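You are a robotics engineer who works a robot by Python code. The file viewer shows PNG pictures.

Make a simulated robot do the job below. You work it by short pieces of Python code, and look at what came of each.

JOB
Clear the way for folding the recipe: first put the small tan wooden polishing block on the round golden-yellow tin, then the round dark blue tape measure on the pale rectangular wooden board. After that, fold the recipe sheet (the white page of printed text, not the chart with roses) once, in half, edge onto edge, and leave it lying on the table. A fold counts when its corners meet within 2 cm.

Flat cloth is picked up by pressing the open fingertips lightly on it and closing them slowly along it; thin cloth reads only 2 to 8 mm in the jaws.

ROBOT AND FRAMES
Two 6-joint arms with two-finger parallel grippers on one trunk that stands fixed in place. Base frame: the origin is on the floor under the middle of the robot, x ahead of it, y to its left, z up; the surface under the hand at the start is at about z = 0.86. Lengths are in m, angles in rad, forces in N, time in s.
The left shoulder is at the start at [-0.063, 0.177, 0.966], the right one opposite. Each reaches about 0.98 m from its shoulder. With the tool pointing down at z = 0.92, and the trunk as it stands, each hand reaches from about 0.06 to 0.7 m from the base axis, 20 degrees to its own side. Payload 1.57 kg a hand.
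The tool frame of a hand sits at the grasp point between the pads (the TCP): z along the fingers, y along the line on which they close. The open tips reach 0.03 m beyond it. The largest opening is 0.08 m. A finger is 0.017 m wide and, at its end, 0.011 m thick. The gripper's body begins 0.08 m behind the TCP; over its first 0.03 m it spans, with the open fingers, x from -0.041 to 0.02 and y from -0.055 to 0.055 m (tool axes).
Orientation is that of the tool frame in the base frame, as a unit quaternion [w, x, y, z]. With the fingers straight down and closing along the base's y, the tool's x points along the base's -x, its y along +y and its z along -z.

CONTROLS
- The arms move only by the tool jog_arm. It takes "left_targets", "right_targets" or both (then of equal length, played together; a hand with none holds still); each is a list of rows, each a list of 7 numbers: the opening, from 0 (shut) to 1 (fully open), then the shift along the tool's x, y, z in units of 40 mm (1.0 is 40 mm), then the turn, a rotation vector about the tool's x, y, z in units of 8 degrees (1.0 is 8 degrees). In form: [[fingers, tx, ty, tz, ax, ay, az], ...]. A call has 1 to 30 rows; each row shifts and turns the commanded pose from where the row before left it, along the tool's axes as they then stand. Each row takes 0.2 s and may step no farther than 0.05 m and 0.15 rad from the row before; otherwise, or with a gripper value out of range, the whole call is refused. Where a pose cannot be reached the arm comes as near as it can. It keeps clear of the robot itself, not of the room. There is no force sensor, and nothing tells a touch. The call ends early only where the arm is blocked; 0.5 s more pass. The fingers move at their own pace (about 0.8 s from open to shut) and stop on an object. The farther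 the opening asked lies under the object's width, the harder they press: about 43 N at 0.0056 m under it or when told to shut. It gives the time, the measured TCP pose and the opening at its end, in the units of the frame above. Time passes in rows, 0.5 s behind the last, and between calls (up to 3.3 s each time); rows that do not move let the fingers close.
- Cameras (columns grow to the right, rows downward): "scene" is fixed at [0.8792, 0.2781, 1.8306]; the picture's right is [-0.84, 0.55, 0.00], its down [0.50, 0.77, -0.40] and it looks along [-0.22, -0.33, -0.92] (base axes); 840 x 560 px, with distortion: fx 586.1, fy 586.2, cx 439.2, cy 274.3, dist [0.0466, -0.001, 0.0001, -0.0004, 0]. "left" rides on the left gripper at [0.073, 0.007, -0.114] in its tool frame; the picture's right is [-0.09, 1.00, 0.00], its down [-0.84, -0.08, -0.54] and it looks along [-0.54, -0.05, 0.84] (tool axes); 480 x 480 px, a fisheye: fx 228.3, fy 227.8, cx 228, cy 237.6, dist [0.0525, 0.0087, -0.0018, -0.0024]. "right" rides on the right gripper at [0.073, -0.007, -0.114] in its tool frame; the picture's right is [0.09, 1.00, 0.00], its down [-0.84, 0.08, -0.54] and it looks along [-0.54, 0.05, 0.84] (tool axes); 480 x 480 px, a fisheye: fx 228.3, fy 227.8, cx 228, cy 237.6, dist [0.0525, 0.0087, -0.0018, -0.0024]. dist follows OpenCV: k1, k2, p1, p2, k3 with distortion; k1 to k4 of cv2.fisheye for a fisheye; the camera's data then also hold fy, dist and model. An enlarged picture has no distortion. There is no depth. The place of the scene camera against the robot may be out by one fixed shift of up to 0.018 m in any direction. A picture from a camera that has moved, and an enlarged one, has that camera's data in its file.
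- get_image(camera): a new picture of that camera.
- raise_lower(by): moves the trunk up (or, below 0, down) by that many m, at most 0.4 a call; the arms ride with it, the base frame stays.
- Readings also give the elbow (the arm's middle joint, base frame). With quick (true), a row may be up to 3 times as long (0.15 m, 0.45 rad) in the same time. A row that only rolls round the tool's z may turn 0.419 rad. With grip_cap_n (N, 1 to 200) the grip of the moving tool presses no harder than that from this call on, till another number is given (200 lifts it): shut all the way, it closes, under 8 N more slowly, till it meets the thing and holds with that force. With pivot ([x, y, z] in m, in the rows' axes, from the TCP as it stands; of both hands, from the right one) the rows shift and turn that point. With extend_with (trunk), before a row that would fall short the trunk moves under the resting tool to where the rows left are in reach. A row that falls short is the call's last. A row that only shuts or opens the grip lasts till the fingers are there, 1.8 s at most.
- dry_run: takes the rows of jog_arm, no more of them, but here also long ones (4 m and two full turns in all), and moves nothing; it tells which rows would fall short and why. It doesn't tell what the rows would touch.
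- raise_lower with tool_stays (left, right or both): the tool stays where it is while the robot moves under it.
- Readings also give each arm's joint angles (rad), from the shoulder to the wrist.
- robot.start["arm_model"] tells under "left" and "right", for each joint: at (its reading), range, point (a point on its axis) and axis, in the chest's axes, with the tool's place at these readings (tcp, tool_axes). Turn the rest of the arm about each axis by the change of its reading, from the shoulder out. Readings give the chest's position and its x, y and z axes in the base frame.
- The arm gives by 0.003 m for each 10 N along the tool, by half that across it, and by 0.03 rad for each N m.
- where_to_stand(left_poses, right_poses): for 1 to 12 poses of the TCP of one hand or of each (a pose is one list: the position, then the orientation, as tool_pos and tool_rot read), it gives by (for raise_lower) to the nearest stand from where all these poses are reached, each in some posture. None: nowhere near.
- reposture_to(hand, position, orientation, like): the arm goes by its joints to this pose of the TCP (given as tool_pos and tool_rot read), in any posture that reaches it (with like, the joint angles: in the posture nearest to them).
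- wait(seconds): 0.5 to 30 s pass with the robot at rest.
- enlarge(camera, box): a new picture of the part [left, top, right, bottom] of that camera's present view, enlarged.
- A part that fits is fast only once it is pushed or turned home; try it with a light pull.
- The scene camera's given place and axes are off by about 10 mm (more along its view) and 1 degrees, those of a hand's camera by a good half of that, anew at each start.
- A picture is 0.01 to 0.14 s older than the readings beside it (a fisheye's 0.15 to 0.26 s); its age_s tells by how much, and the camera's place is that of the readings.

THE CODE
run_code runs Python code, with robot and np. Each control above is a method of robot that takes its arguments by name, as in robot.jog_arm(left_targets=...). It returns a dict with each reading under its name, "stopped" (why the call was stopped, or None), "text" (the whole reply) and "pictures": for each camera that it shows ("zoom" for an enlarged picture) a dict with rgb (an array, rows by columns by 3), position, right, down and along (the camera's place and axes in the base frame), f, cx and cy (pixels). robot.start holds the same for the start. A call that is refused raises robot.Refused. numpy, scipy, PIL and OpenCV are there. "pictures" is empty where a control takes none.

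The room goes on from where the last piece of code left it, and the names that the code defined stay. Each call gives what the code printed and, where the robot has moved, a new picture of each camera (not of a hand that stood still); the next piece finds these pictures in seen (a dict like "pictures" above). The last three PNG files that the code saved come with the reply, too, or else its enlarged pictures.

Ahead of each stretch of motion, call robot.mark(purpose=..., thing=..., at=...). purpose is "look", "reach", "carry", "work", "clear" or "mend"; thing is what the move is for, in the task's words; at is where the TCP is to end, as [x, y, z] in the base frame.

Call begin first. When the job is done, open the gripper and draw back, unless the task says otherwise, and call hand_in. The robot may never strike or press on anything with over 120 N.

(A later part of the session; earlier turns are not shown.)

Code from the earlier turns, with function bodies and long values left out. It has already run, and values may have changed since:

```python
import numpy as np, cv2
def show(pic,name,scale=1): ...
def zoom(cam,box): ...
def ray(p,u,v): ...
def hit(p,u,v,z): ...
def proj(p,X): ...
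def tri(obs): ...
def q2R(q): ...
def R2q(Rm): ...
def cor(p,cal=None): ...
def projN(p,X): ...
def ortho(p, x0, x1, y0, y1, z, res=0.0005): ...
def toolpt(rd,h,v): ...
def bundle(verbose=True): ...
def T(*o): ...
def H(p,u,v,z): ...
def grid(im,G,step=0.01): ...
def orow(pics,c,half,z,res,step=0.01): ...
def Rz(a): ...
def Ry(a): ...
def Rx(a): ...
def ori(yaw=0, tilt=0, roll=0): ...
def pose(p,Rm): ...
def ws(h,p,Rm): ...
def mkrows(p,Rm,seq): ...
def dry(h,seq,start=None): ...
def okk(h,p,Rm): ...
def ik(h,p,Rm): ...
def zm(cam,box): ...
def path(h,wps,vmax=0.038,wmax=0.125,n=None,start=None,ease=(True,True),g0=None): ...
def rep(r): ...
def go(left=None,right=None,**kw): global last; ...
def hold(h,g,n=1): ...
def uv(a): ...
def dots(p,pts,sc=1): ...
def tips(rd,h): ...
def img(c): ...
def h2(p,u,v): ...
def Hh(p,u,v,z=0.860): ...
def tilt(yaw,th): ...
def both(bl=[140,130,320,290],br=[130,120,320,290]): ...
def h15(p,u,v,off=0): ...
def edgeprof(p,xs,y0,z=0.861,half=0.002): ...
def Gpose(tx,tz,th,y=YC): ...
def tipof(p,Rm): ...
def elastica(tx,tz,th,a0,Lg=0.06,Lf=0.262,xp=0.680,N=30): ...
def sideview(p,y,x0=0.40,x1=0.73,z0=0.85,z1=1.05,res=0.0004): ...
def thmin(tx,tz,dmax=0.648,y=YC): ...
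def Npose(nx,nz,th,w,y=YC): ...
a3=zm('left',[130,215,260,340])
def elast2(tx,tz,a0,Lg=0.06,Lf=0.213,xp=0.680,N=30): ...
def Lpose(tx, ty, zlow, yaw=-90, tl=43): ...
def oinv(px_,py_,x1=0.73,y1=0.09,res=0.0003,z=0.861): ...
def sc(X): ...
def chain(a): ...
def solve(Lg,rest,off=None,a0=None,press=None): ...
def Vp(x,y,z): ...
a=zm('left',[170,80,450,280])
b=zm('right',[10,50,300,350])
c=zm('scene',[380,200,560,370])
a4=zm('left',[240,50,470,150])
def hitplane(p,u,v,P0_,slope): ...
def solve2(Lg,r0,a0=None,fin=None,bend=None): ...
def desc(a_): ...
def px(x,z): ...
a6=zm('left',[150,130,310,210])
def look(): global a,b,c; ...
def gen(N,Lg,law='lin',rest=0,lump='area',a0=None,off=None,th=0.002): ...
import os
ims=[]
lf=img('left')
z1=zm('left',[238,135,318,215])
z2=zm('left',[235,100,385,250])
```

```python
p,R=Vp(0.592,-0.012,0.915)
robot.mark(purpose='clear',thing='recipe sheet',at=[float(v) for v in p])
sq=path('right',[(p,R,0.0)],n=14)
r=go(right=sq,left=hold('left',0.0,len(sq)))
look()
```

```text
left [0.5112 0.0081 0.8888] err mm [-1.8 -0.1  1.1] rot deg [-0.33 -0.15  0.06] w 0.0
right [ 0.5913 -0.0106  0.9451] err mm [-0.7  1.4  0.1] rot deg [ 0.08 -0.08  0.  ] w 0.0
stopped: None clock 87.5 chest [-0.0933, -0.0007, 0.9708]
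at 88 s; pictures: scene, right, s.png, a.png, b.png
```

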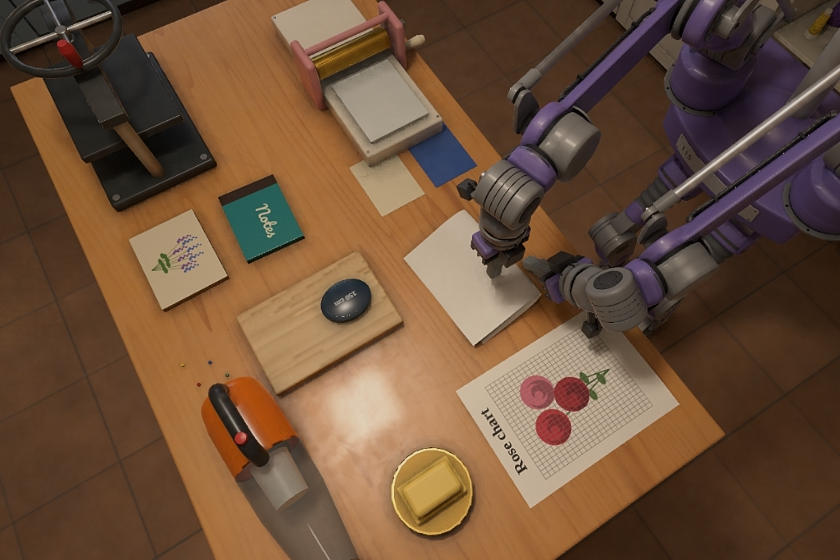

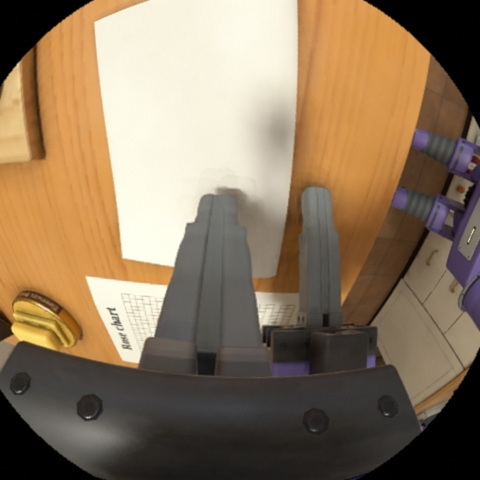

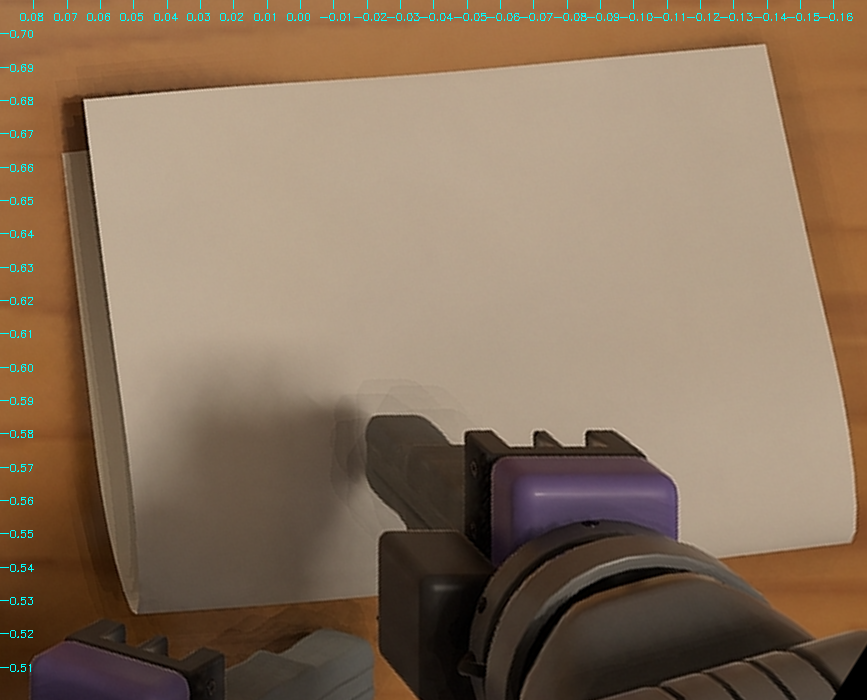

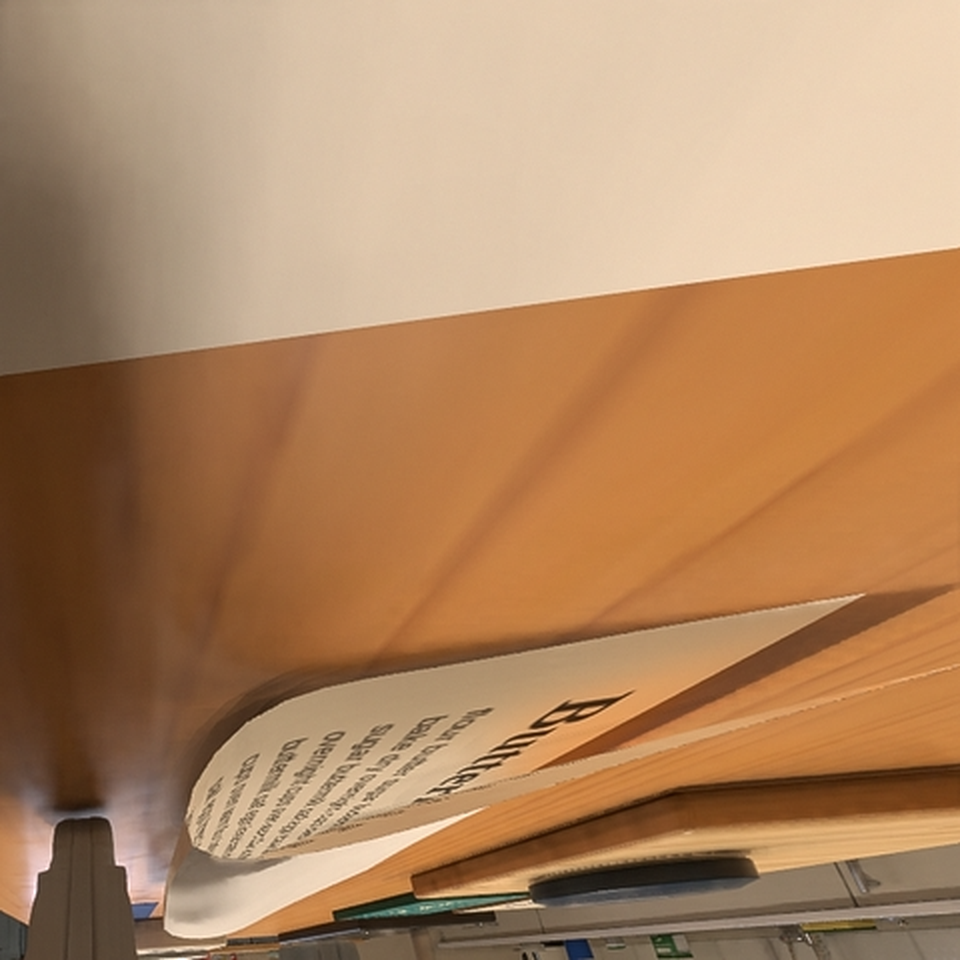

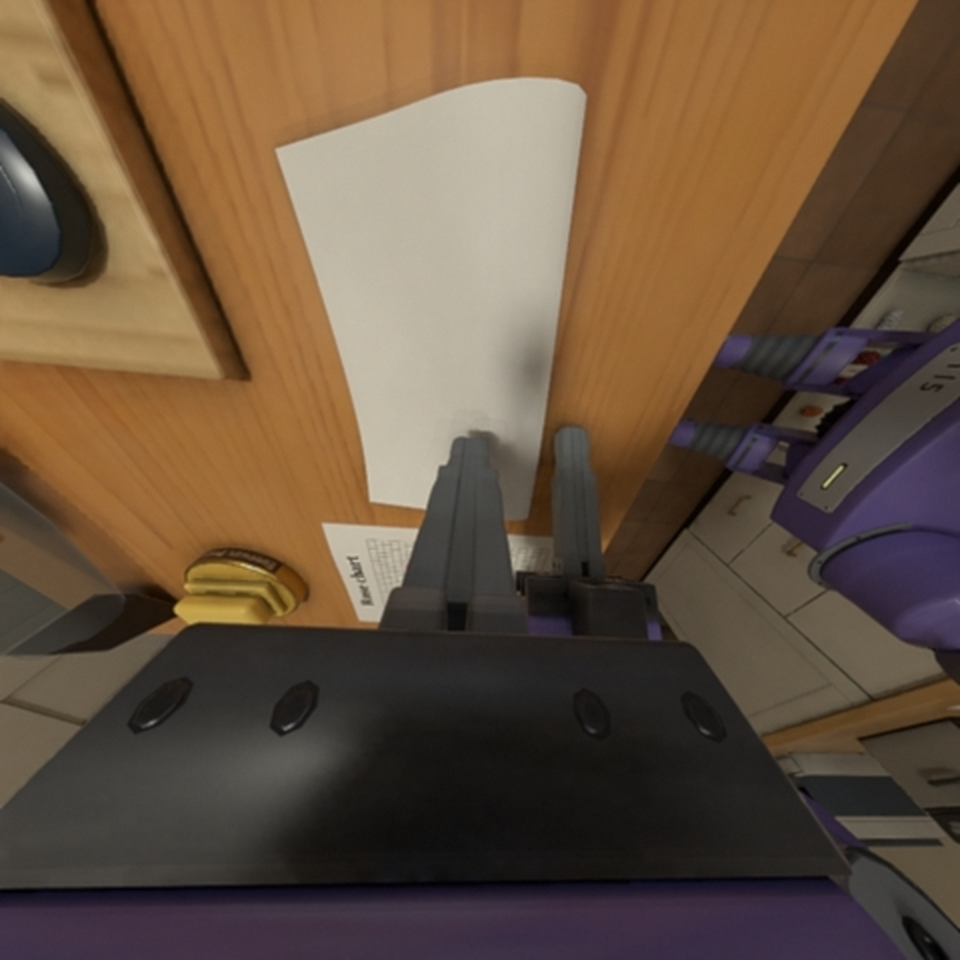

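```python
zB=zm('left',[330,70,480,220]);show(zB,'a.png',2)
zL=zm('left',[245,105,395,255]);show(zL,'b.png',2)
zA=zm('left',[240,60,480,300]);show(zA,'c.png',2)
c_free,b_free=c,b
```

```text
at 88 s; pictures: a.png, b.png, c.png
```

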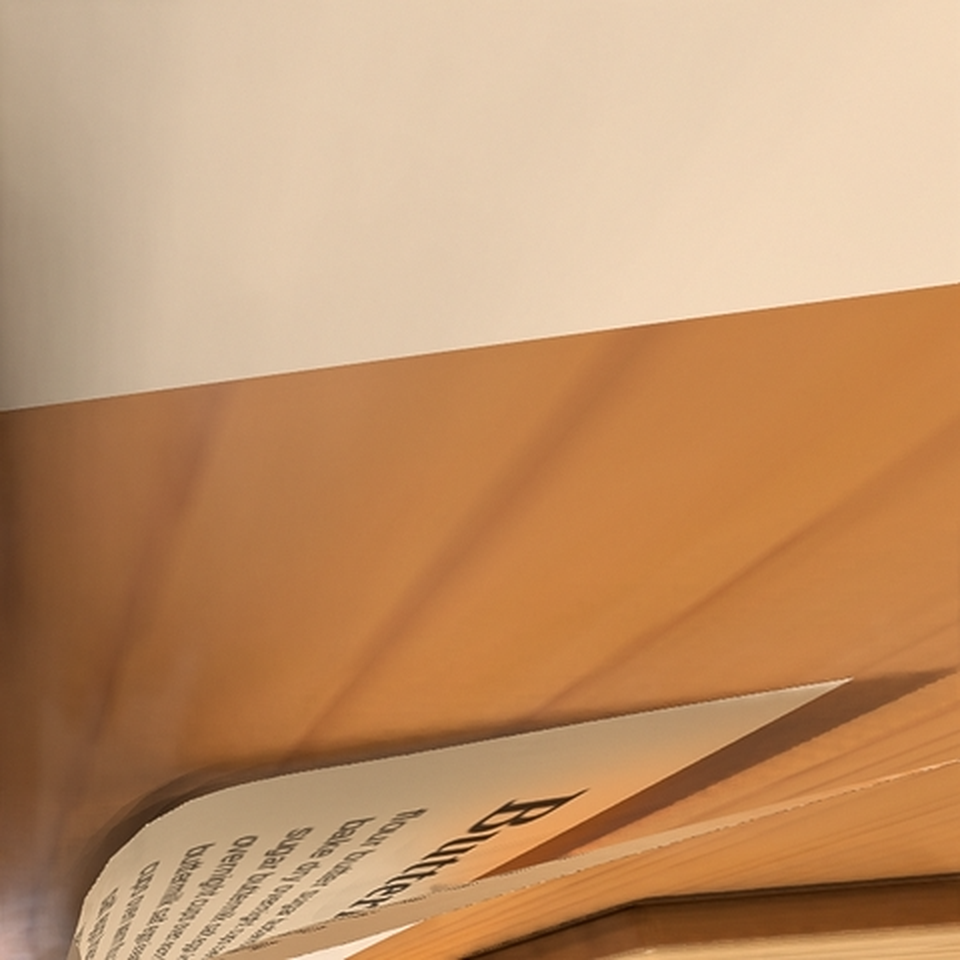

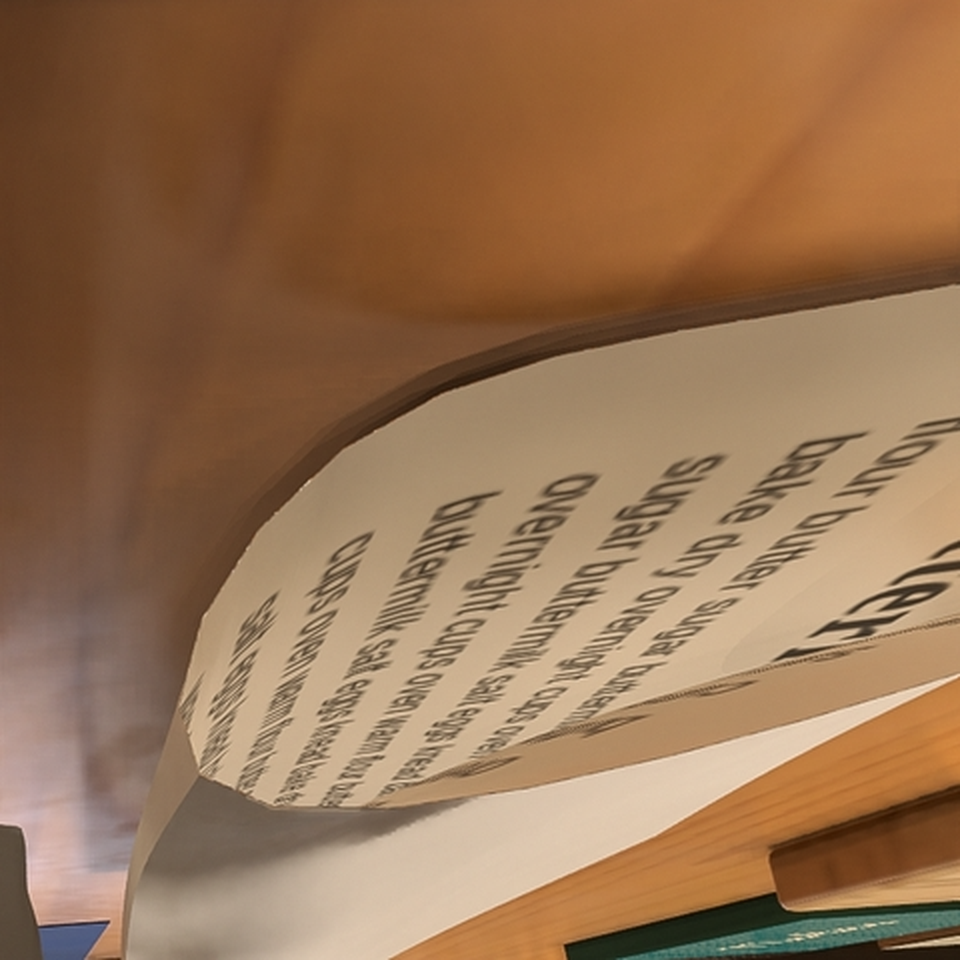

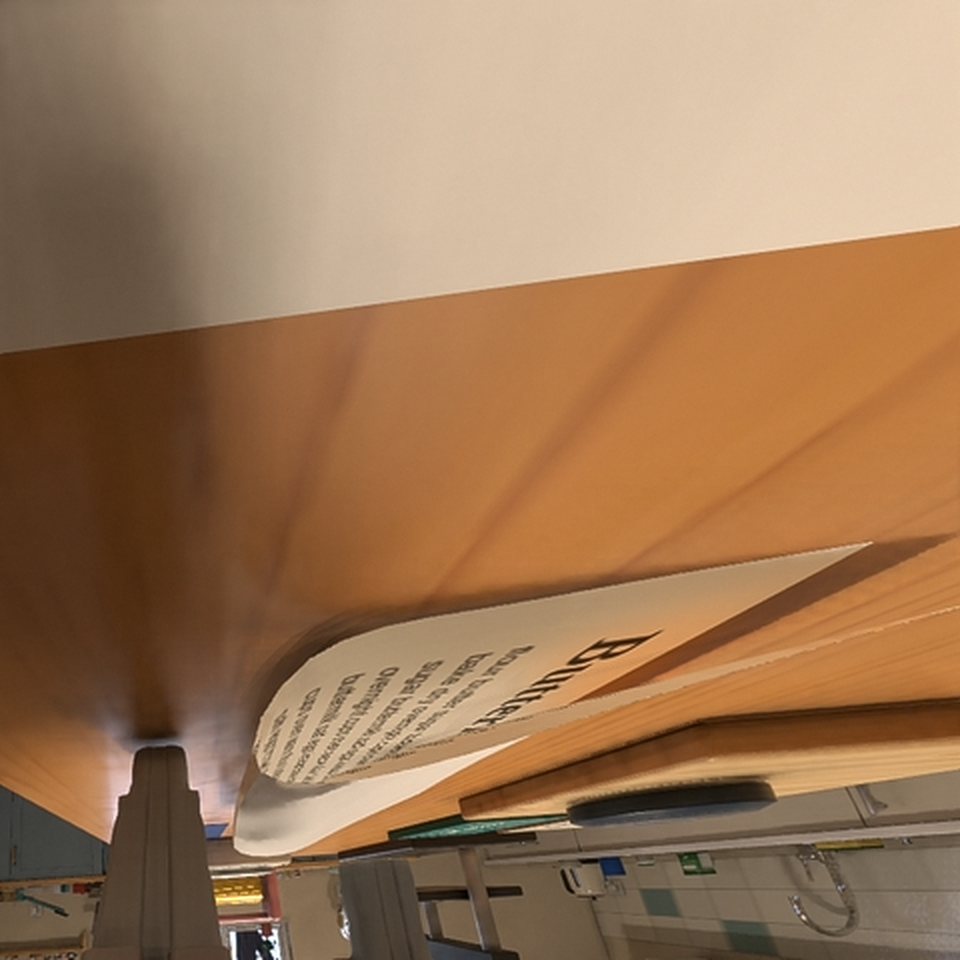

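```python
Bs=oinv(84,99,x1=0.71);Cs=oinv(62,153,x1=0.71);As=oinv(766,44,x1=0.71)
print('B',T(sc(Bs),h2(b,370,501)))
print('C',T(sc(Cs),h2(zA,873,543)), Cs)
print('A',T(sc(As),h2(b,276,150)))
# B: along scene ray, closest to left cam edge line
cc=cor(c)
for z in np.arange(0.861,0.89,0.003):
    X=H(c,*projN(cc,Bs),z);u=projN(cor(zA),X)*2+.5;v=projN(cor(b),X)*2+.5
    print(round(z,3),np.round(X,4),np.round(u),np.round(v))
```

```text
B (array([0.6831, 0.0683, 0.876 ]), [0.0004, 0.0004])
C (array([0.6632, 0.0702, 0.858 ]), [0.0006, 0.0006]) [0.6641 0.0714 0.861 ]
A (array([ 0.6975, -0.1364,  0.8644]), [0.0017, 0.0017])
0.861 [0.6803 0.0648 0.861 ] [926. 566.] [378. 489.]
0.864 [0.6809 0.0655 0.864 ] [944. 575.] [377. 491.]
0.867 [0.6816 0.0661 0.867 ] [962. 584.] [375. 493.]
0.87 [0.6822 0.0668 0.87  ] [980. 593.] [373. 496.]
0.873 [0.6828 0.0675 0.873 ] [999. 603.] [371. 498.]
0.876 [0.6835 0.0681 0.876 ] [1020.  613.] [369. 501.]
0.879 [0.6841 0.0688 0.879 ] [1040.  624.] [367. 503.]
0.882 [0.6847 0.0695 0.882 ] [1062.  635.] [365. 506.]
0.885 [0.6853 0.0701 0.885 ] [1085.  646.] [363. 508.]
0.888 [0.686  0.0708 0.888 ] [1108.  658.] [361. 511.]
at 88 s; pictures: none, as the robot has not moved
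```

```python
def ray_(p,u,v):
    q=cor(p);X=H(p,u,v,0.5) if True else None
    o=np.array(q['position']);d=X-o;return o,d/np.linalg.norm(d)
def onplane(p,u,v,P0,n):
    o,d=ray_(p,u,v);t=(P0-o)@n/(d@n);return o+t*d
C0=np.array([0.6632,0.0702,0.858]);ang=np.radians(6.3);ex=np.array([np.cos(ang),np.sin(ang),0]);ey=np.array([-np.sin(ang),np.cos(ang),0])
def prof(p,pts,flip=False,P0=C0):
    out=[]
    for u,v in pts:
        if flip:u,v=959-u,959-v
        X=onplane(p,u/2-.25,v/2-.25,P0,ey);out.append([(X-C0)@ex*1000,(X[2]-C0[2])*1000])
    out=np.array(out);d=np.diff(out,axis=0)
    for i,o in enumerate(out):print(np.round(o,1), '' if i==0 else (round(np.linalg.norm(d[i-1]),1),round(np.degrees(np.arctan2(d[i-1,1],d[i-1,0])))))
    return out
prof(z1,[(140,728),(425,595),(670,455),(842,328),(890,235),(785,190),(565,190),(320,222)],True)
print()
prof(zL,[(958,285),(720,320),(565,352),(440,392),(335,455),(255,535),(205,615),(181,705),(199,773),(280,806),(400,806),(600,770),(958,672)])
sv,f=sideview(zA,0.06,x0=0.50,x1=0.70,z0=0.85,z1=0.92,res=0.0002);show(sv,'a.png')
import importlib.util
print([m for m in ['mujoco','torch','jax','numba','autograd'] if importlib.util.find_spec(m)])
```

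```text
[-112.2    4. ] 
[-123.3    7.8] (np.float64(11.7), 161)
[-133.1   12.2] (np.float64(10.8), 156)
[-140.2   16.5] (np.float64(8.3), 148)
[-142.3   20.1] (np.float64(4.2), 121)
[-138.5   22.5] (np.float64(4.5), 32)
[-130.4   23.6] (np.float64(8.2), 8)
[-121.5   23.6] (np.float64(8.9), 0)

[-63.8   1.2] 
[-81.    0.9] (np.float64(17.2), -179)
[-92.9   1.6] (np.float64(12.0), 177)
[-103.1    3.5] (np.float64(10.4), 169)
[-112.3    7.9] (np.float64(10.2), 154)
[-119.7   14.2] (np.float64(9.8), 140)
[-124.7   20.9] (np.float64(8.3), 127)
[-127.5   28.5] (np.float64(8.2), 111)
[-126.8   34.5] (np.float64(6.0), 83)
[-121.    37.9] (np.float64(6.8), 30)
[-112.1   38.9] (np.float64(9.0), 6)
[-97.4  37.7] (np.float64(14.7), -5)
[-72.1  33.1] (np.float64(25.7), -10)
['mujoco']
at 88 s; pictures: a.png
```

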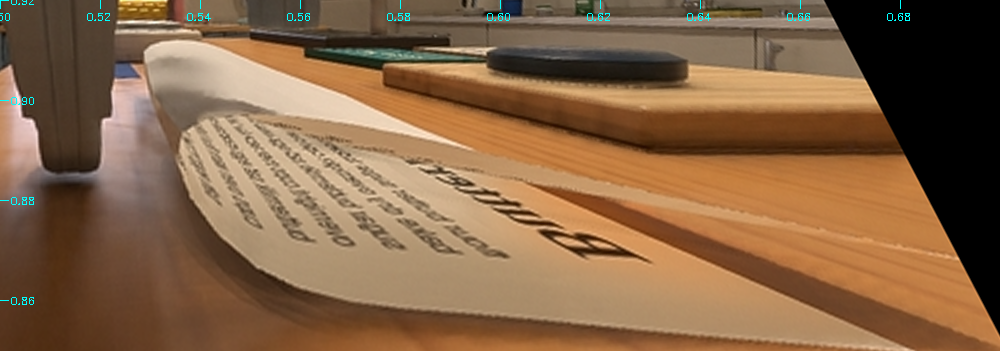

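```python
rz=zm('right',[80,0,320,290]);sz=zm('scene',[395,200,550,355]);lz=zm('left',[245,165,385,275])
def enh(p,lo=None,hi=None,flip=False):
    g=np.asarray(p['rgb']).astype(np.float32);y=cv2.GaussianBlur(g[...,2],(0,0),1.2)
    m=(g[...,2]>0.72*g[...,0])&(y>100)
    lo=lo or np.percentile(y[m],8);hi=hi or np.percentile(y[m],99.5);print(lo,hi)
    o=np.clip((y-lo)/(hi-lo)*255,0,255).astype(np.uint8);o=cv2.applyColorMap(o,cv2.COLORMAP_TURBO)[...,::-1]
    return o[::-1,::-1] if flip else o
show(np.hstack([rz['rgb'],enh(rz)]),'a.png',2);show(np.hstack([sz['rgb'],enh(sz)]),'b.png',1.7);show(np.asarray(lz['rgb'])[::-1,::-1],'c.png',2.5)
```

```text
158.49779 210.90532
122.31241 149.74321
at 88 s; pictures: a.png, c.png
```

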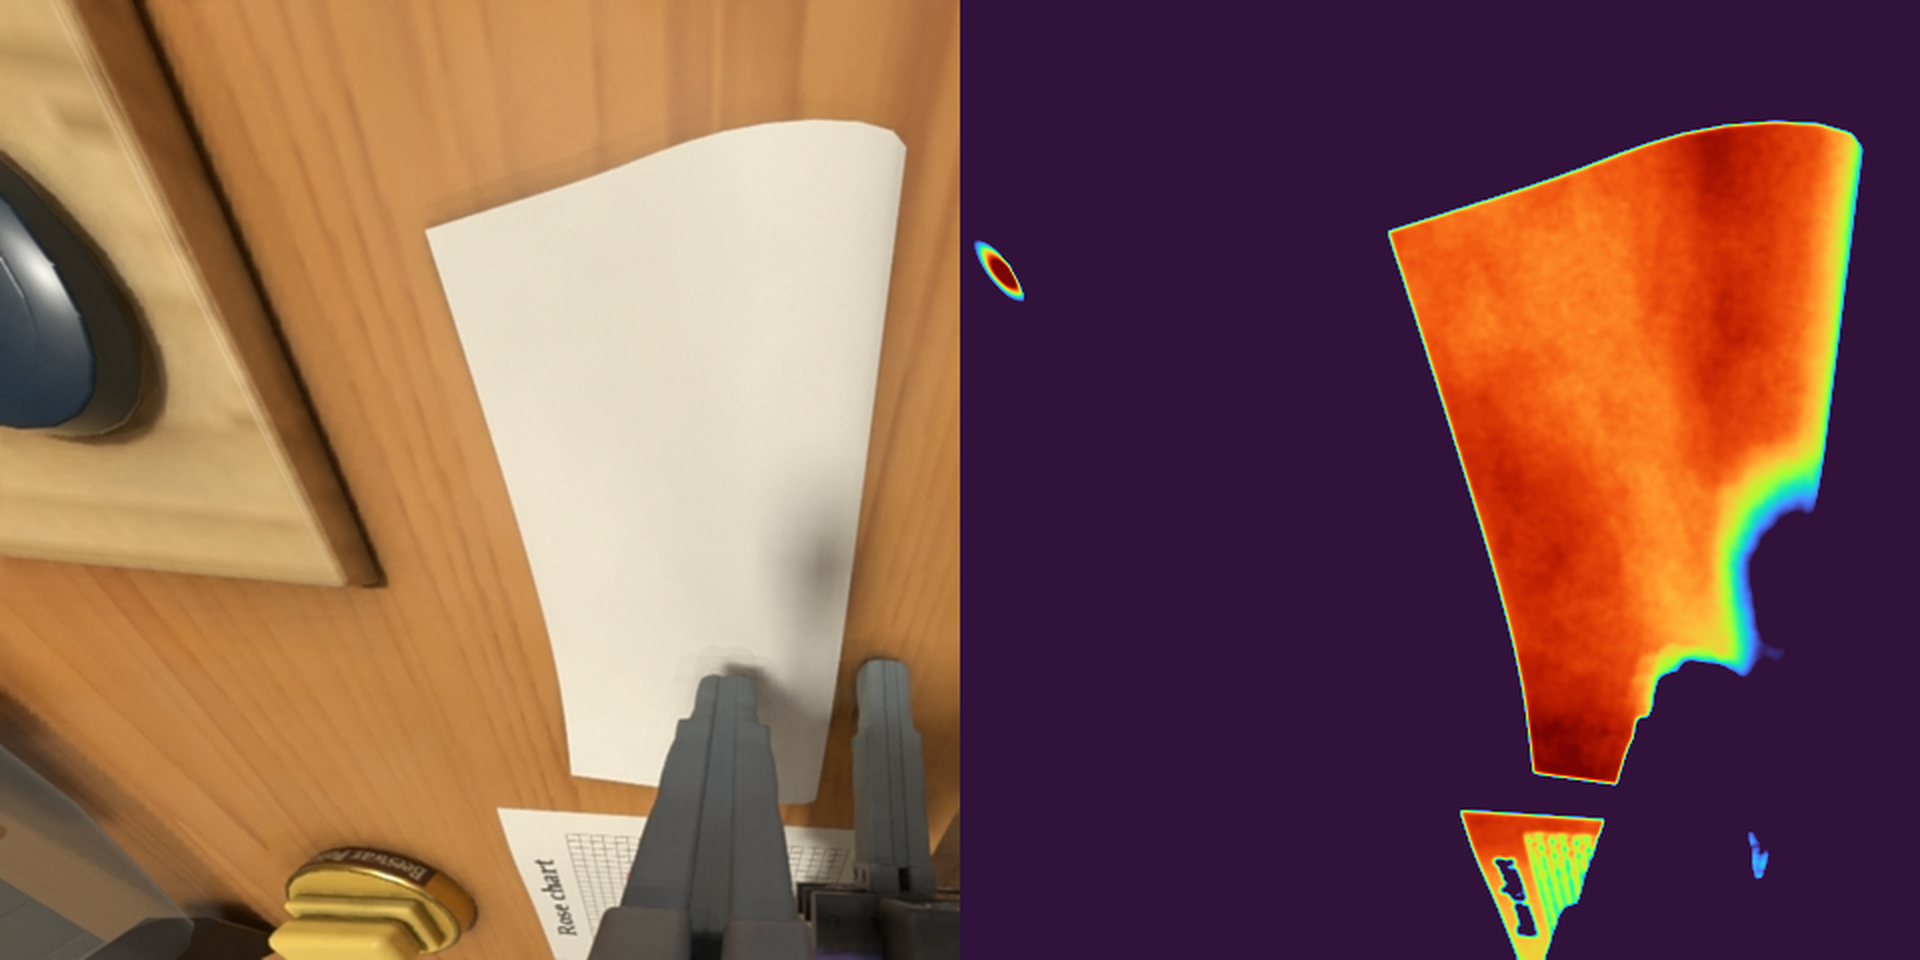

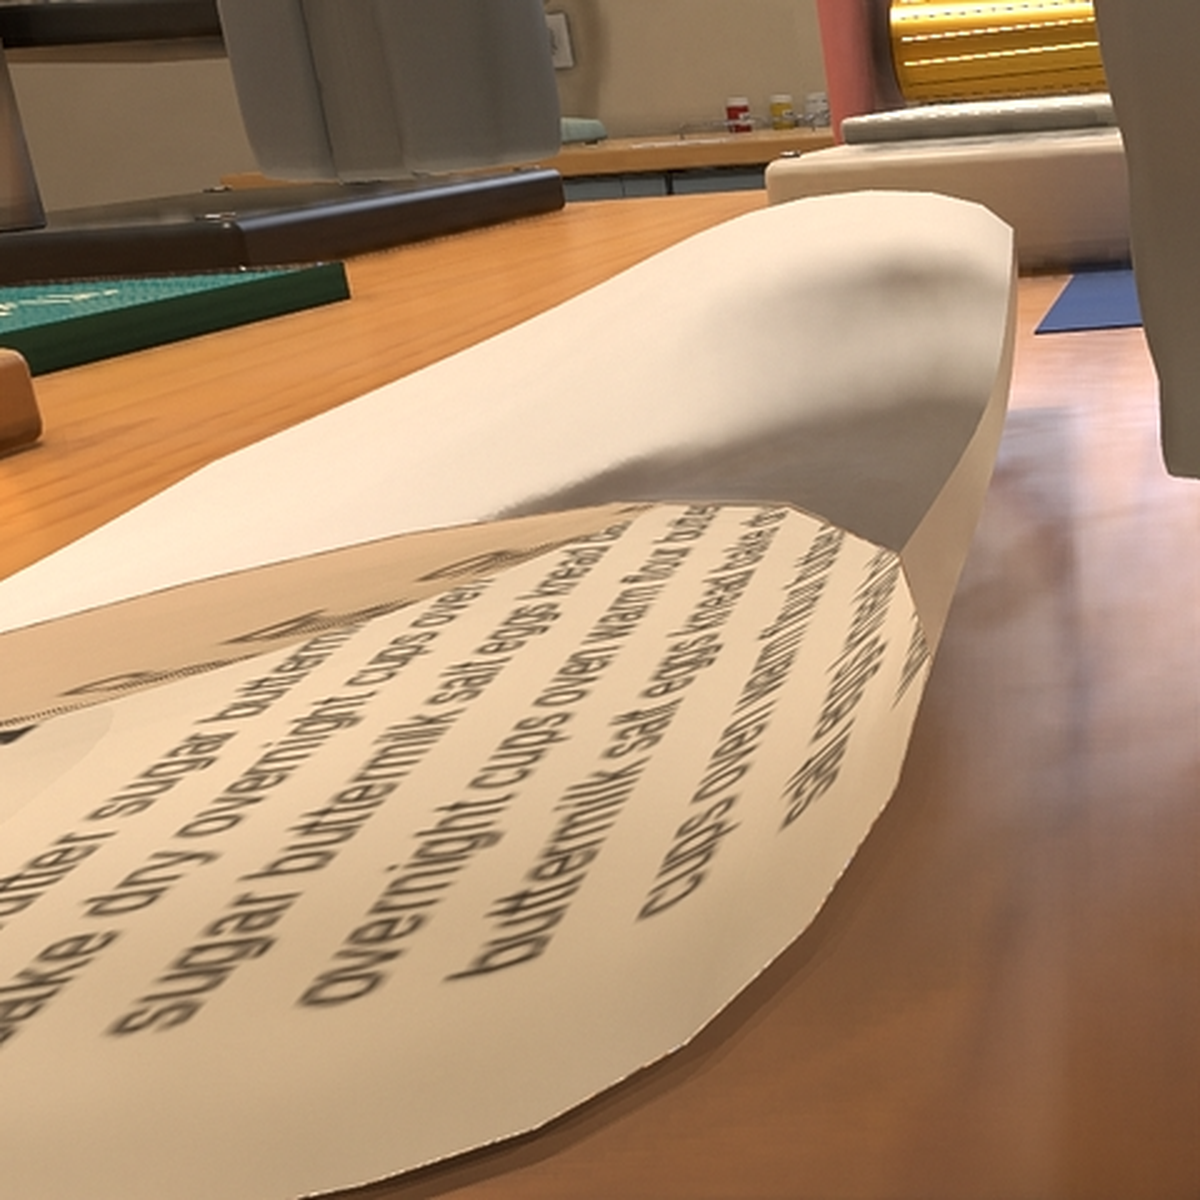

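```python
from scipy import ndimage as ndi
def sdf(p,thr=0.70):
    g=cv2.GaussianBlur(np.asarray(p['rgb']).astype(np.float32),(0,0),0.8);m=(g[...,2]>thr*g[...,0])&(g[...,0]>120)
    lab,n=ndi.label(m);k=np.argmax(np.bincount(lab.ravel())[1:])+1;m=lab==k
    return ndi.distance_transform_edt(~m)-ndi.distance_transform_edt(m),m
Ds,ms=sdf(sz,0.58);show(np.hstack([sz['rgb'],np.dstack([ms*255]*3)]),'a.png',1.5)
def loc(X): return np.array([(X-C0)@ex,(X-C0)@ey,X[2]-0.861])*1000
def along(p,u,v):
    zs=np.arange(0.85,0.915,0.0002);P=np.array([H(p,u/2-.25,v/2-.25,z) for z in zs]);uv_=projN(cor(sz),P)
    d=ndi.map_coordinates(Ds,[uv_[:,1],uv_[:,0]],order=1,mode='nearest');i=np.where(np.sign(d[1:])!=np.sign(d[:-1]))[0]
    return [np.round(loc(P[j]),1) for j in i]
for q in [(427,231),(520,202),(600,175),(660,152),(720,132),(770,122),(820,120),(860,122),(893,131),(906,147)]: print('right',q,along(rz,*q))
for q in [(450,305),(480,400),(520,525),(545,610),(560,680),(568,740),(571,775)]: print('front',q,along(rz,*q))
```

```text
right (427, 231) [array([  11.4, -207.8,    2.4])]
right (520, 202) []
right (600, 175) [array([ -44.7, -217.8,    0.6]), array([ -45. , -217. ,    2.2]), array([ -45.2, -216.6,    3. ])]
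right (660, 152) [array([ -64.5, -215.9,   11.2])]
right (720, 132) [array([ -81.4, -216. ,   16.4]), array([ -81.5, -215.3,   17.6]), array([ -81.5, -214.7,   18.8])]
right (770, 122) [array([ -94.6, -217.1,   16.6]), array([ -94.6, -216.4,   17.8]), array([ -94.5, -215.7,   19.2])]
right (820, 120) [array([-108. , -218.2,   14.6])]
right (860, 122) [array([-119.4, -219.5,   11.4])]
right (893, 131) [array([-131.9, -224.5,   -1. ])]
right (906, 147) [array([-122.5, -197.1,   47. ])]
front (450, 305) [array([  11.6, -192.7,    2. ])]
front (480, 400) [array([  12. , -169.6,    1. ])]
front (520, 525) [array([  12.2, -129.8,   -0.2])]
front (545, 610) [array([ 13.4, -93.9,  -1.2])]
front (560, 680) [array([ 15.6, -58. ,   1.6])]
front (568, 740) [array([ 18.3, -23.8,   8.6])]
front (571, 775) [array([19.4, -3.7, 15.8])]
at 88 s; pictures: none, as the robot has not moved
```

```python
from scipy.optimize import minimize
import time
class Sheet:
    def __init__(s,ni=9,nj=7,diag='a',law='lin',c=45.,ks=300.,L=297.,W=210.):
        s.ni,s.nj=ni,nj;s.law=law;s.h=L/(ni-1)
        I,J=np.meshgrid(np.arange(ni),np.arange(nj),indexing='ij')
        s.U=np.stack([I.ravel()*L/(ni-1),J.ravel()*W/(nj-1),0*I.ravel()],1)/s.h
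        id_=lambda i,j:i*nj+j;T_=[]
        for i in range(ni-1):
            for j in range(nj-1):
                d={'a':0,'b':1,'x':(i+j)%2,'y':(i+j+1)%2}[diag]
                a,b,c_,e=id_(i,j),id_(i+1,j),id_(i+1,j+1),id_(i,j+1)
                T_+=[(a,b,c_),(a,c_,e)] if d==0 else [(a,b,e),(b,c_,e)]
        s.T=np.array(T_);ed={}
        for t in T_:
            for k in range(3): ed.setdefault(tuple(sorted((t[k],t[(k+1)%3]))),[]).append((t[k],t[(k+1)%3],t[(k+2)%3]))
        s.E=np.array(list(ed));s.l0=np.linalg.norm(s.U[s.E[:,0]]-s.U[s.E[:,1]],axis=1)
        s.Hn=np.array([(v[0][0],v[0][1],v[0][2],v[1][2]) for v in ed.values() if len(v)==2])
        x0,x1,x2,x3=[s.U[s.Hn[:,k]] for k in range(4)];e=x1-x0
        A=(np.linalg.norm(np.cross(e,x2-x0),axis=1)+np.linalg.norm(np.cross(e,x3-x0),axis=1))/2
        s.B=(c/s.h)**3;s.kb=s.B*(e**2).sum(1)/A
        cot=lambda a,b:(a*b).sum(1)/np.linalg.norm(np.cross(a,b),axis=1)
        c01,c02,c03,c04=cot(e,x2-x0),cot(e,x3-x0),cot(-e,x2-x1),cot(-e,x3-x1)
        s.K=np.stack([c03+c04,c01+c02,-c01-c03,-c02-c04],1)*np.sqrt(s.B/A)[:,None]
        s.m=np.ones(ni*nj)*(L*W/s.h**2)/(ni*nj);s.ks=ks;s.th0=np.zeros(len(s.Hn));s.floor=np.where(I.ravel()>(ni-1)/2,1./s.h,0.);s.extra=None
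    def ang(s,X):
        x0,x1,x2,x3=[X[s.Hn[:,k]] for k in range(4)];e=x1-x0;le=np.linalg.norm(e,axis=1)
        n1=np.cross(e,x2-x0);n2=np.cross(x3-x0,e)
        th=np.arctan2((np.cross(n2,n1)*e).sum(1)/le,(n1*n2).sum(1))
        g2=n1*(le/(n1**2).sum(1))[:,None];g3=n2*(le/(n2**2).sum(1))[:,None]
        a2=(((x2-x0)*e).sum(1)/le**2)[:,None];a3=(((x3-x0)*e).sum(1)/le**2)[:,None]
        return th,(-(1-a2)*g2-(1-a3)*g3,-a2*g2-a3*g3,g2,g3)
    def f(s,x):
        X=x.reshape(-1,3);G=np.zeros_like(X)
        d=X[s.E[:,0]]-X[s.E[:,1]];l=np.linalg.norm(d,axis=1);E=.5*s.ks*((l-s.l0)**2).sum();F=(s.ks*(l-s.l0)/l)[:,None]*d
        np.add.at(G,s.E[:,0],F);np.add.at(G,s.E[:,1],-F)
        if s.law=='quad':
            q=np.einsum('hk,hkd->hd',s.K,X[s.Hn]);E+=.5*(q**2).sum();np.add.at(G,s.Hn,s.K[:,:,None]*q[:,None,:])
        else:
            th,g=s.ang(X);t=th-s.th0
            if s.law=='lin': E+=.5*(s.kb*t**2).sum();M=s.kb*t
            elif s.law=='sin2': E+=(s.kb*4*(1-np.cos(t/2))).sum();M=s.kb*2*np.sin(t/2)
            for k in range(4): np.add.at(G,s.Hn[:,k],M[:,None]*g[k])
        E+=(s.m*X[:,2]).sum();G[:,2]+=s.m
        pen=np.minimum(X[:,2]-s.floor,0);E+=.5*300*(pen**2).sum();G[:,2]+=300*pen
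        if s.extra: e_,g_=s.extra(X);E+=e_;G+=g_
        return E,G.ravel()
    def init(s,th):
        a=np.concatenate([[0],np.cumsum(np.radians(th))]);x=np.concatenate([[0],np.cumsum(-np.cos(a))]);z=np.concatenate([[0],np.cumsum(np.sin(a))])
        return np.stack([np.repeat(x,s.nj),-s.U[:,1],np.repeat(np.maximum(z,0),s.nj)],1)
    def solve(s,X,it=4000):
        r=minimize(s.f,X.ravel(),jac=True,method='L-BFGS-B',options=dict(maxiter=it,maxfun=it*2,ftol=1e-15,gtol=1e-6,maxcor=30));return r.x.reshape(-1,3),r.fun
    def rep(s,X):
        Y=X.reshape(s.ni,s.nj,3)*s.h;e=Y[0,0]-Y[1,0];e/=np.linalg.norm(e);R=np.array([e,np.cross([0,0,1],e),[0,0,1]]);Y=(Y-Y[0,0]*[1,1,0])@R.T
        print(' B-C',np.round(Y[-1,0]-Y[0,0],1),'A-D',np.round(Y[-1,-1]-Y[0,-1],1),'front z',np.round(Y[-1,:,2]),'H',np.round(Y[...,2].max(0)));return Y
S_=Sheet();X=S_.init([0,0,40,130,20,5,0])+np.random.default_rng(0).normal(0,0.01,(63,3))
from scipy.optimize import check_grad
print(check_grad(lambda x:S_.f(x)[0],lambda x:S_.f(x)[1],X.ravel()))
for law in ['lin','sin2','quad']:
  for c_ in [30,40,50]:
    for ks in [100,1000]:
        S_=Sheet(law=law,c=c_,ks=ks);t=time.time();X,E=S_.solve(S_.init([0,0,40,130,20,5,0]),1500);print(law,c_,ks,end='');S_.rep(X)
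```

```text
5.910278213651399e-05
lin 30 100 B-C [ 0.  -3.6  1. ] A-D [-5.9 -3.6  1. ] front z [1. 1. 1. 1. 1. 1. 1.] H [ 4.  7.  9. 10. 12. 13. 15.]
lin 30 1000 B-C [ 0.  -3.2  1. ] A-D [-5.6 -3.2  1. ] front z [1. 1. 1. 1. 1. 1. 1.] H [ 3.  6.  8. 10. 12. 13. 15.]
lin 40 100 B-C [ 37.6 -55.1   1. ] A-D [-27.8 -43.4   0.9] front z [1. 1. 1. 1. 1. 1. 1.] H [37. 36. 34. 30. 30. 29. 27.]
lin 40 1000 B-C [  7.7 -24.9   1. ] A-D [-26.5 -22.    1. ] front z [1. 1. 1. 1. 1. 1. 1.] H [29. 28. 30. 31. 32. 32. 32.]
lin 50 100 B-C [-39.7 -50.5   0.9] A-D [-114.3  -35.9    3.8] front z [1. 1. 1. 2. 3. 4. 4.] H [47. 42. 42. 41. 40. 38. 33.]
lin 50 1000 B-C [-26.7 -46.4   0.9] A-D [-99.3 -33.2   1.9] front z [1. 1. 1. 1. 1. 1. 2.] H [50. 47. 44. 42. 42. 41. 39.]
sin2 30 100 B-C [ 0.  -0.6  1. ] A-D [-1.  -0.6  1. ] front z [1. 1. 1. 1. 1. 1. 1.] H [1. 3. 4. 4. 5. 5. 6.]
sin2 30 1000 B-C [ 0.  -0.5  1. ] A-D [-0.9 -0.5  1. ] front z [1. 1. 1. 1. 1. 1. 1.] H [1. 3. 4. 4. 5. 6. 6.]
sin2 40 100 B-C [  2.6 -11.6   1. ] A-D [-12.9 -11.2   1. ] front z [1. 1. 1. 1. 1. 1. 1.] H [18. 17. 19. 20. 21. 22. 23.]
sin2 40 1000 B-C [ 1.4 -8.9  1. ] A-D [-11.5  -8.6   1. ] front z [1. 1. 1. 1. 1. 1. 1.] H [15. 16. 18. 20. 21. 22. 23.]
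sin2 50 100 B-C [-43.1 -43.4   0.9] A-D [-108.7  -31.9    1.1] front z [1. 1. 1. 1. 1. 2. 1.] H [45. 40. 40. 39. 38. 36. 31.]
sin2 50 1000 B-C [-57.7 -32.6   0.9] A-D [-111.2  -25.2    9.8] front z [ 1.  1.  2.  4.  7.  8. 10.] H [42. 41. 42. 41. 41. 39. 36.]
quad 30 100 B-C [ 0.2 -1.1  1. ] A-D [-0.3 -1.1  1. ] front z [1. 1. 1. 1. 1. 1. 1.] H [1. 1. 1. 1. 1. 1. 1.]
quad 30 1000 B-C [ 0.  -0.1  1. ] A-D [-0.  -0.1  1. ] front z [1. 1. 1. 1. 1. 1. 1.] H [1. 1. 1. 1. 1. 1. 1.]
quad 40 100 B-C [ 0.6 -2.6  1. ] A-D [-0.7 -2.6  1. ] front z [1. 1. 1. 1. 1. 1. 1.] H [1. 1. 1. 1. 1. 1. 1.]
quad 40 1000 B-C [ 0.  -0.2  1. ] A-D [-0.1 -0.2  1. ] front z [1. 1. 1. 1. 1. 1. 1.] H [1. 1. 1. 1. 1. 1. 1.]
quad 50 100 B-C [ 1.3 -5.5  1. ] A-D [-1.4 -5.5  1. ] front z [1. 1. 1. 1. 1. 1. 1.] H [1. 1. 1. 1. 1. 1. 1.]
quad 50 1000 B-C [ 0.1 -0.5  1. ] A-D [-0.1 -0.5  1. ] front z [1. 1. 1. 1. 1. 1. 1.] H [1. 1. 1. 1. 1. 1. 1.]
at 88 s; pictures: none, as the robot has not moved
```

```python
for law in ['quad']:
  for diag in ['a','x','y']:
    for c_ in [55,60,65,72]:
      for ks in [200,2000]:
        S_=Sheet(law=law,c=c_,ks=ks,diag=diag);X,E=S_.solve(S_.init([0,0,60,112,20,3,0]),1500);print(law,diag,c_,ks,end='');S_.rep(X)
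```

```text
quad a 55 200 B-C [ 0.8 -3.5  1. ] A-D [-0.9 -3.5  1. ] front z [1. 1. 1. 1. 1. 1. 1.] H [1. 1. 1. 1. 1. 1. 1.]
quad a 55 2000 B-C [ 0.1 -0.3  1. ] A-D [-0.1 -0.3  1. ] front z [1. 1. 1. 1. 1. 1. 1.] H [1. 1. 1. 1. 1. 1. 1.]
quad a 60 200 B-C [ 1.1 -4.7  1. ] A-D [-1.1 -4.7  1. ] front z [1. 1. 1. 1. 1. 1. 1.] H [1. 1. 1. 1. 1. 1. 1.]
quad a 60 2000 B-C [ 0.1 -0.4  1. ] A-D [-0.1 -0.4  1. ] front z [1. 1. 1. 1. 1. 1. 1.] H [1. 1. 1. 1. 1. 1. 1.]
quad a 65 200 B-C [ 1.4 -6.2  1. ] A-D [-1.5 -6.1  1. ] front z [1. 1. 1. 1. 1. 1. 1.] H [1. 1. 1. 1. 1. 1. 1.]
quad a 65 2000 B-C [ 0.1 -0.5  1. ] A-D [-0.1 -0.5  1. ] front z [1. 1. 1. 1. 1. 1. 1.] H [1. 1. 1. 1. 1. 1. 1.]
quad a 72 200 B-C [ 35.2 -66.4   1. ] A-D [-35.4 -53.6   1. ] front z [1. 1. 1. 1. 1. 1. 1.] H [55. 54. 51. 49. 46. 42. 37.]
quad a 72 2000 B-C [-297.   -0.    1.] A-D [-297.   -0.    1.] front z [1. 1. 1. 1. 1. 1. 1.] H [1. 1. 1. 1. 1. 1. 1.]
quad x 55 200 B-C [-0. -0.  1.] A-D [-0.  0.  1.] front z [1. 1. 1. 1. 1. 1. 1.] H [1. 1. 1. 1. 1. 1. 1.]
quad x 55 2000 B-C [-0. -0.  1.] A-D [-0.  0.  1.] front z [1. 1. 1. 1. 1. 1. 1.] H [1. 1. 1. 1. 1. 1. 1.]
quad x 60 200 B-C [-0. -0.  1.] A-D [-0.  0.  1.] front z [1. 1. 1. 1. 1. 1. 1.] H [1. 1. 1. 1. 1. 1. 1.]
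quad x 60 2000 B-C [-0. -0.  1.] A-D [-0.  0.  1.] front z [1. 1. 1. 1. 1. 1. 1.] H [1. 1. 1. 1. 1. 1. 1.]
quad x 65 200 B-C [-0. -0.  1.] A-D [-0.  0.  1.] front z [1. 1. 1. 1. 1. 1. 1.] H [1. 1. 1. 1. 1. 1. 1.]
quad x 65 2000 B-C [-0. -0.  1.] A-D [-0.  0.  1.] front z [1. 1. 1. 1. 1. 1. 1.] H [1. 1. 1. 1. 1. 1. 1.]
quad x 72 200 B-C [-0. -0.  1.] A-D [-0.  0.  1.] front z [1. 1. 1. 1. 1. 1. 1.] H [1. 1. 1. 1. 1. 1. 1.]
quad x 72 2000 B-C [-0. -0.  1.] A-D [-0.  0.  1.] front z [1. 1. 1. 1. 1. 1. 1.] H [1. 1. 1. 1. 1. 1. 1.]
quad y 55 200 B-C [-0.  0.  1.] A-D [-0. -0.  1.] front z [1. 1. 1. 1. 1. 1. 1.] H [1. 1. 1. 1. 1. 1. 1.]
quad y 55 2000 B-C [-0.  0.  1.] A-D [-0. -0.  1.] front z [1. 1. 1. 1. 1. 1. 1.] H [1. 1. 1. 1. 1. 1. 1.]
quad y 60 200 B-C [-0.  0.  1.] A-D [-0. -0.  1.] front z [1. 1. 1. 1. 1. 1. 1.] H [1. 1. 1. 1. 1. 1. 1.]
quad y 60 2000 B-C [-0.  0.  1.] A-D [-0. -0.  1.] front z [1. 1. 1. 1. 1. 1. 1.] H [1. 1. 1. 1. 1. 1. 1.]
quad y 65 200 B-C [-0.  0.  1.] A-D [-0. -0.  1.] front z [1. 1. 1. 1. 1. 1. 1.] H [1. 1. 1. 1. 1. 1. 1.]
quad y 65 2000 B-C [-0.  0.  1.] A-D [-0. -0.  1.] front z [1. 1. 1. 1. 1. 1. 1.] H [1. 1. 1. 1. 1. 1. 1.]
quad y 72 200 B-C [-0.  0.  1.] A-D [-0. -0.  1.] front z [1. 1. 1. 1. 1. 1. 1.] H [1. 1. 1. 1. 1. 1. 1.]
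quad y 72 2000 B-C [-0.  0.  1.] A-D [-0. -0.  1.] front z [1. 1. 1. 1. 1. 1. 1.] H [1. 1. 1. 1. 1. 1. 1.]
at 88 s; pictures: none, as the robot has not moved
```

```python
r1,_=sideview(a4,0.066,x0=0.50,x1=0.72,z0=0.85,z1=0.93,res=0.0002)
r2,_=sideview(a6,0.066,x0=0.50,x1=0.72,z0=0.85,z1=0.93,res=0.0002)
r3,_=sideview(a3,0.066,x0=0.50,x1=0.72,z0=0.85,z1=0.93,res=0.0002)
show(np.vstack([r1,r2]),'a.png')
fs=sorted(os.listdir('pics'));print(len(fs),fs)
```

```text
cene.json', '027_scene.png', '105_left.json', '105_left.png', '105_right.json', '105_right.png', '105_scene.json', '105_scene.png', '108_left.json', '108_left.png', '108_right.json', '108_right.png', '108_scene.json', '108_scene.png', '166_left.json', '166_left.png', '166_right.json', '166_right.png', '166_scene.json', '166_scene.png', '167_zoom.json', '167_zoom.png', '168_zoom.json', '168_zoom.png', '169_zoom.json', '169_zoom.png', '170_zoom.json', '170_zoom.png', '173_left.json', '173_left.png', '173_right.json', '173_right.png', '173_scene.json', '173_scene.png', '175_left.json', '175_left.png', '175_right.json', '175_right.png', '175_scene.json', '175_scene.png', '176_zoom.json', '176_zoom.png', '177_zoom.json', '177_zoom.png', '178_left.json', '178_left.png', '180_left.json', '180_left.png', '180_right.json', '180_right.png', '180_scene.json', '180_scene.png', '181_zoom.json', '181_zoom.png', '182_zoom.json', '182_zoom.png', '184_left.json', '184_left.png', '184_right.json', '184_right.png', '184_scene.json', '184_scene.png', '185_zoom.json', '185_zoom.png', '186_zoom.json', '186_zoom.png', '189_zoom.json', '189_zoom.png', '190_zoom.json', '190_zoom.png', '191_left.json', '191_left.png', '191_right.json', '191_right.png', '191_scene.json', '191_scene.png', '195_zoom.json', '195_zoom.png', '196_left.json',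 '196_left.png', '196_right.json', '196_right.png', '196_scene.json', '196_scene.png', '198_left.json', '198_left.png', '198_right.json', '198_right.png', '198_scene.json', '198_scene.png', '200_zoom.json', '200_zoom.png', '201_zoom.json', '201_zoom.png', '202_zoom.json', '202_zoom.png', '203_left.json', '203_left.png', '203_right.json', '203_right.png', '203_scene.json', '203_scene.png', '205_zoom.json', '205_zoom.png', '206_zoom.json', '206_zoom.png', '207_left.json', '207_left.png', '207_right.json', '207_right.png', '207_scene.json', '207_scene.png', '211_zoom.json', '211_zoom.png', '212_zoom.json', '212_zoom.png', '213_left.json', '213_left.png', '213_right.json', '213_right.png', '213_scene.json', '213_scene.png', '219_left.json', '219_left.png', '219_right.json', '219_right.png', '219_scene.json', '219_scene.png', '220_zoom.json', '220_zoom.png', '221_zoom.json', '221_zoom.png', '222_zoom.json', '222_zoom.png', '223_zoom.json', '223_zoom.png', '230_left.json', '230_left.png', '230_right.json', '230_right.png', '230_scene.json', '230_scene.png', '232_zoom.json', '232_zoom.png', '233_zoom.json', '233_zoom.png', '234_left.json', '234_left.png', '234_right.json', '234_right.png', '234_scene.json', '234_scene.png', '236_zoom.json', '236_zoom.png', '237_zoom.json', '237_zoom.png', '238_zoom.json', '238_zoom.png', '239_left.json', '239_left.png', '239_right.json', '239_right.png', '239_scene.json', '239_scene.png', '240_zoom.json', '240_zoom.png', '241_zoom.json', '241_zoom.png', '242_zoom.json', '242_zoom.png', '243_zoom.json', '243_zoom.png', '245_zoom.json', '245_zoom.png', '246_zoom.json', '246_zoom.png', '247_zoom.json', '247_zoom.png', '248_left.json', '248_left.png', '248_right.json', '248_right.png', '248_scene.json', '248_scene.png', '249_zoom.json', '249_zoom.png',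 '250_zoom.json', '250_zoom.png', '252_left.json', '252_left.png', '252_right.json', '252_right.png', '252_scene.json', '252_scene.png', '254_zoom.json', '254_zoom.png', '255_zoom.json', '255_zoom.png', '256_zoom.json', '256_zoom.png', '257_left.json', '257_left.png', '257_right.json', '257_right.png', '257_scene.json', '257_scene.png', '259_zoom.json', '259_zoom.png', '260_zoom.json', '260_zoom.png', '261_left.json', '261_left.png', '261_right.json', '261_right.png', '261_scene.json', '261_scene.png', '263_zoom.json', '263_zoom.png', '264_zoom.json', '264_zoom.png', '265_zoom.json', '265_zoom.png', '266_left.json', '266_left.png', '266_right.json', '266_right.png', '266_scene.json', '266_scene.png', '267_left.json', '267_left.png', '270_zoom.json', '270_zoom.png', '271_zoom.json', '271_zoom.png', '272_zoom.json', '272_zoom.png', '273_left.json', '273_left.png', '273_right.json', '273_right.png', '273_scene.json', '273_scene.png', '274_zoom.json', '274_zoom.png', '275_zoom.json', '275_zoom.png', '276_zoom.json', '276_zoom.png', '277_zoom.json', '277_zoom.png', '280_zoom.json', '280_zoom.png', '281_zoom.json', '281_zoom.png', '282_zoom.json', '282_zoom.png', '283_left.json', '283_left.png', '283_right.json', '283_right.png', '283_scene.json', '283_scene.png', '284_zoom.json', '284_zoom.png', '287_zoom.json', '287_zoom.png', '288_zoom.json', '288_zoom.png', '289_zoom.json', '289_zoom.png', '290_left.json', '290_left.png', '290_right.json', '290_right.png', '290_scene.json', '290_scene.png', '291_zoom.json', '291_zoom.png', '293_zoom.json', '293_zoom.png', '294_zoom.json', '294_zoom.png', '295_zoom.json', '295_zoom.png', '296_left.json', '296_left.png', '296_right.json', '296_right.png', '296_scene.json', '296_scene.png', '297_zoom.json', '297_zoom.png', '300_zoom.json', '300_zoom.png',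 '301_zoom.json', '301_zoom.png', '302_zoom.json', '302_zoom.png', '303_left.json', '303_left.png', '303_right.json', '303_right.png', '303_scene.json', '303_scene.png', '304_zoom.json', '304_zoom.png', '306_zoom.json', '306_zoom.png', '307_zoom.json', '307_zoom.png', '308_zoom.json', '308_zoom.png', '309_left.json', '309_left.png', '309_right.json', '309_right.png', '309_scene.json', '309_scene.png', '312_zoom.json', '312_zoom.png', '313_zoom.json', '313_zoom.png', '314_zoom.json', '314_zoom.png', '315_left.json', '315_left.png', '315_right.json', '315_right.png', '315_scene.json', '315_scene.png', '317_zoom.json', '317_zoom.png', '318_zoom.json', '318_zoom.png', '319_zoom.json', '319_zoom.png', '320_left.json', '320_left.png', '320_right.json', '320_right.png', '320_scene.json', '320_scene.png', '321_zoom.json', '321_zoom.png', '322_zoom.json', '322_zoom.png', '323_zoom.json', '323_zoom.png', '327_zoom.json', '327_zoom.png', '328_zoom.json', '328_zoom.png', '329_zoom.json', '329_zoom.png', '330_left.json', '330_left.png', '330_right.json', '330_right.png', '330_scene.json', '330_scene.png', '332_zoom.json', '332_zoom.png', '333_zoom.json', '333_zoom.png', '334_zoom.json', '334_zoom.png', '335_left.json', '335_left.png', '335_right.json', '335_right.png', '335_scene.json', '335_scene.png', '336_zoom.json', '336_zoom.png', '337_zoom.json', '337_zoom.png', '338_zoom.json', '338_zoom.png', '339_zoom.json', '339_zoom.png', '340_zoom.json', '340_zoom.png', '343_zoom.json', '343_zoom.png', '344_zoom.json', '344_zoom.png', '345_zoom.json', '345_zoom.png', '346_left.json', '346_left.png', '346_right.json', '346_right.png', '346_scene.json', '346_scene.png', '349_zoom.json', '349_zoom.png', '350_zoom.json', '350_zoom.png', '351_zoom.json', '351_zoom.png', '352_left.json', '352_left.png',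 '352_right.json', '352_right.png', '352_scene.json', '352_scene.png', '354_zoom.json', '354_zoom.png', '355_zoom.json', '355_zoom.png', '356_zoom.json', '356_zoom.png', '357_left.json', '357_left.png', '357_right.json', '357_right.png', '357_scene.json', '357_scene.png', '358_zoom.json', '358_zoom.png', '359_zoom.json', '359_zoom.png', '362_zoom.json', '362_zoom.png', '363_zoom.json', '363_zoom.png', '364_zoom.json', '364_zoom.png', '365_left.json', '365_left.png', '365_right.json', '365_right.png', '365_scene.json', '365_scene.png', '366_scene.json', '366_scene.png', '367_zoom.json', '367_zoom.png', '368_zoom.json', '368_zoom.png', '369_zoom.json', '369_zoom.png', '370_left.json', '370_left.png', '371_zoom.json', '371_zoom.png', '372_zoom.json', '372_zoom.png', '373_zoom.json', '373_zoom.png', '374_zoom.json', '374_zoom.png', '376_zoom.json', '376_zoom.png', '377_zoom.json', '377_zoom.png', '378_zoom.json', '378_zoom.png', '379_left.json', '379_left.png', '379_right.json', '379_right.png', '379_scene.json', '379_scene.png', '380_zoom.json', '380_zoom.png', '381_zoom.json', '381_zoom.png', '382_zoom.json', '382_zoom.png', '383_zoom.json', '383_zoom.png', '384_zoom.json', '384_zoom.png', '385_zoom.json', '385_zoom.png']
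at 88 s; pictures: a.png
```

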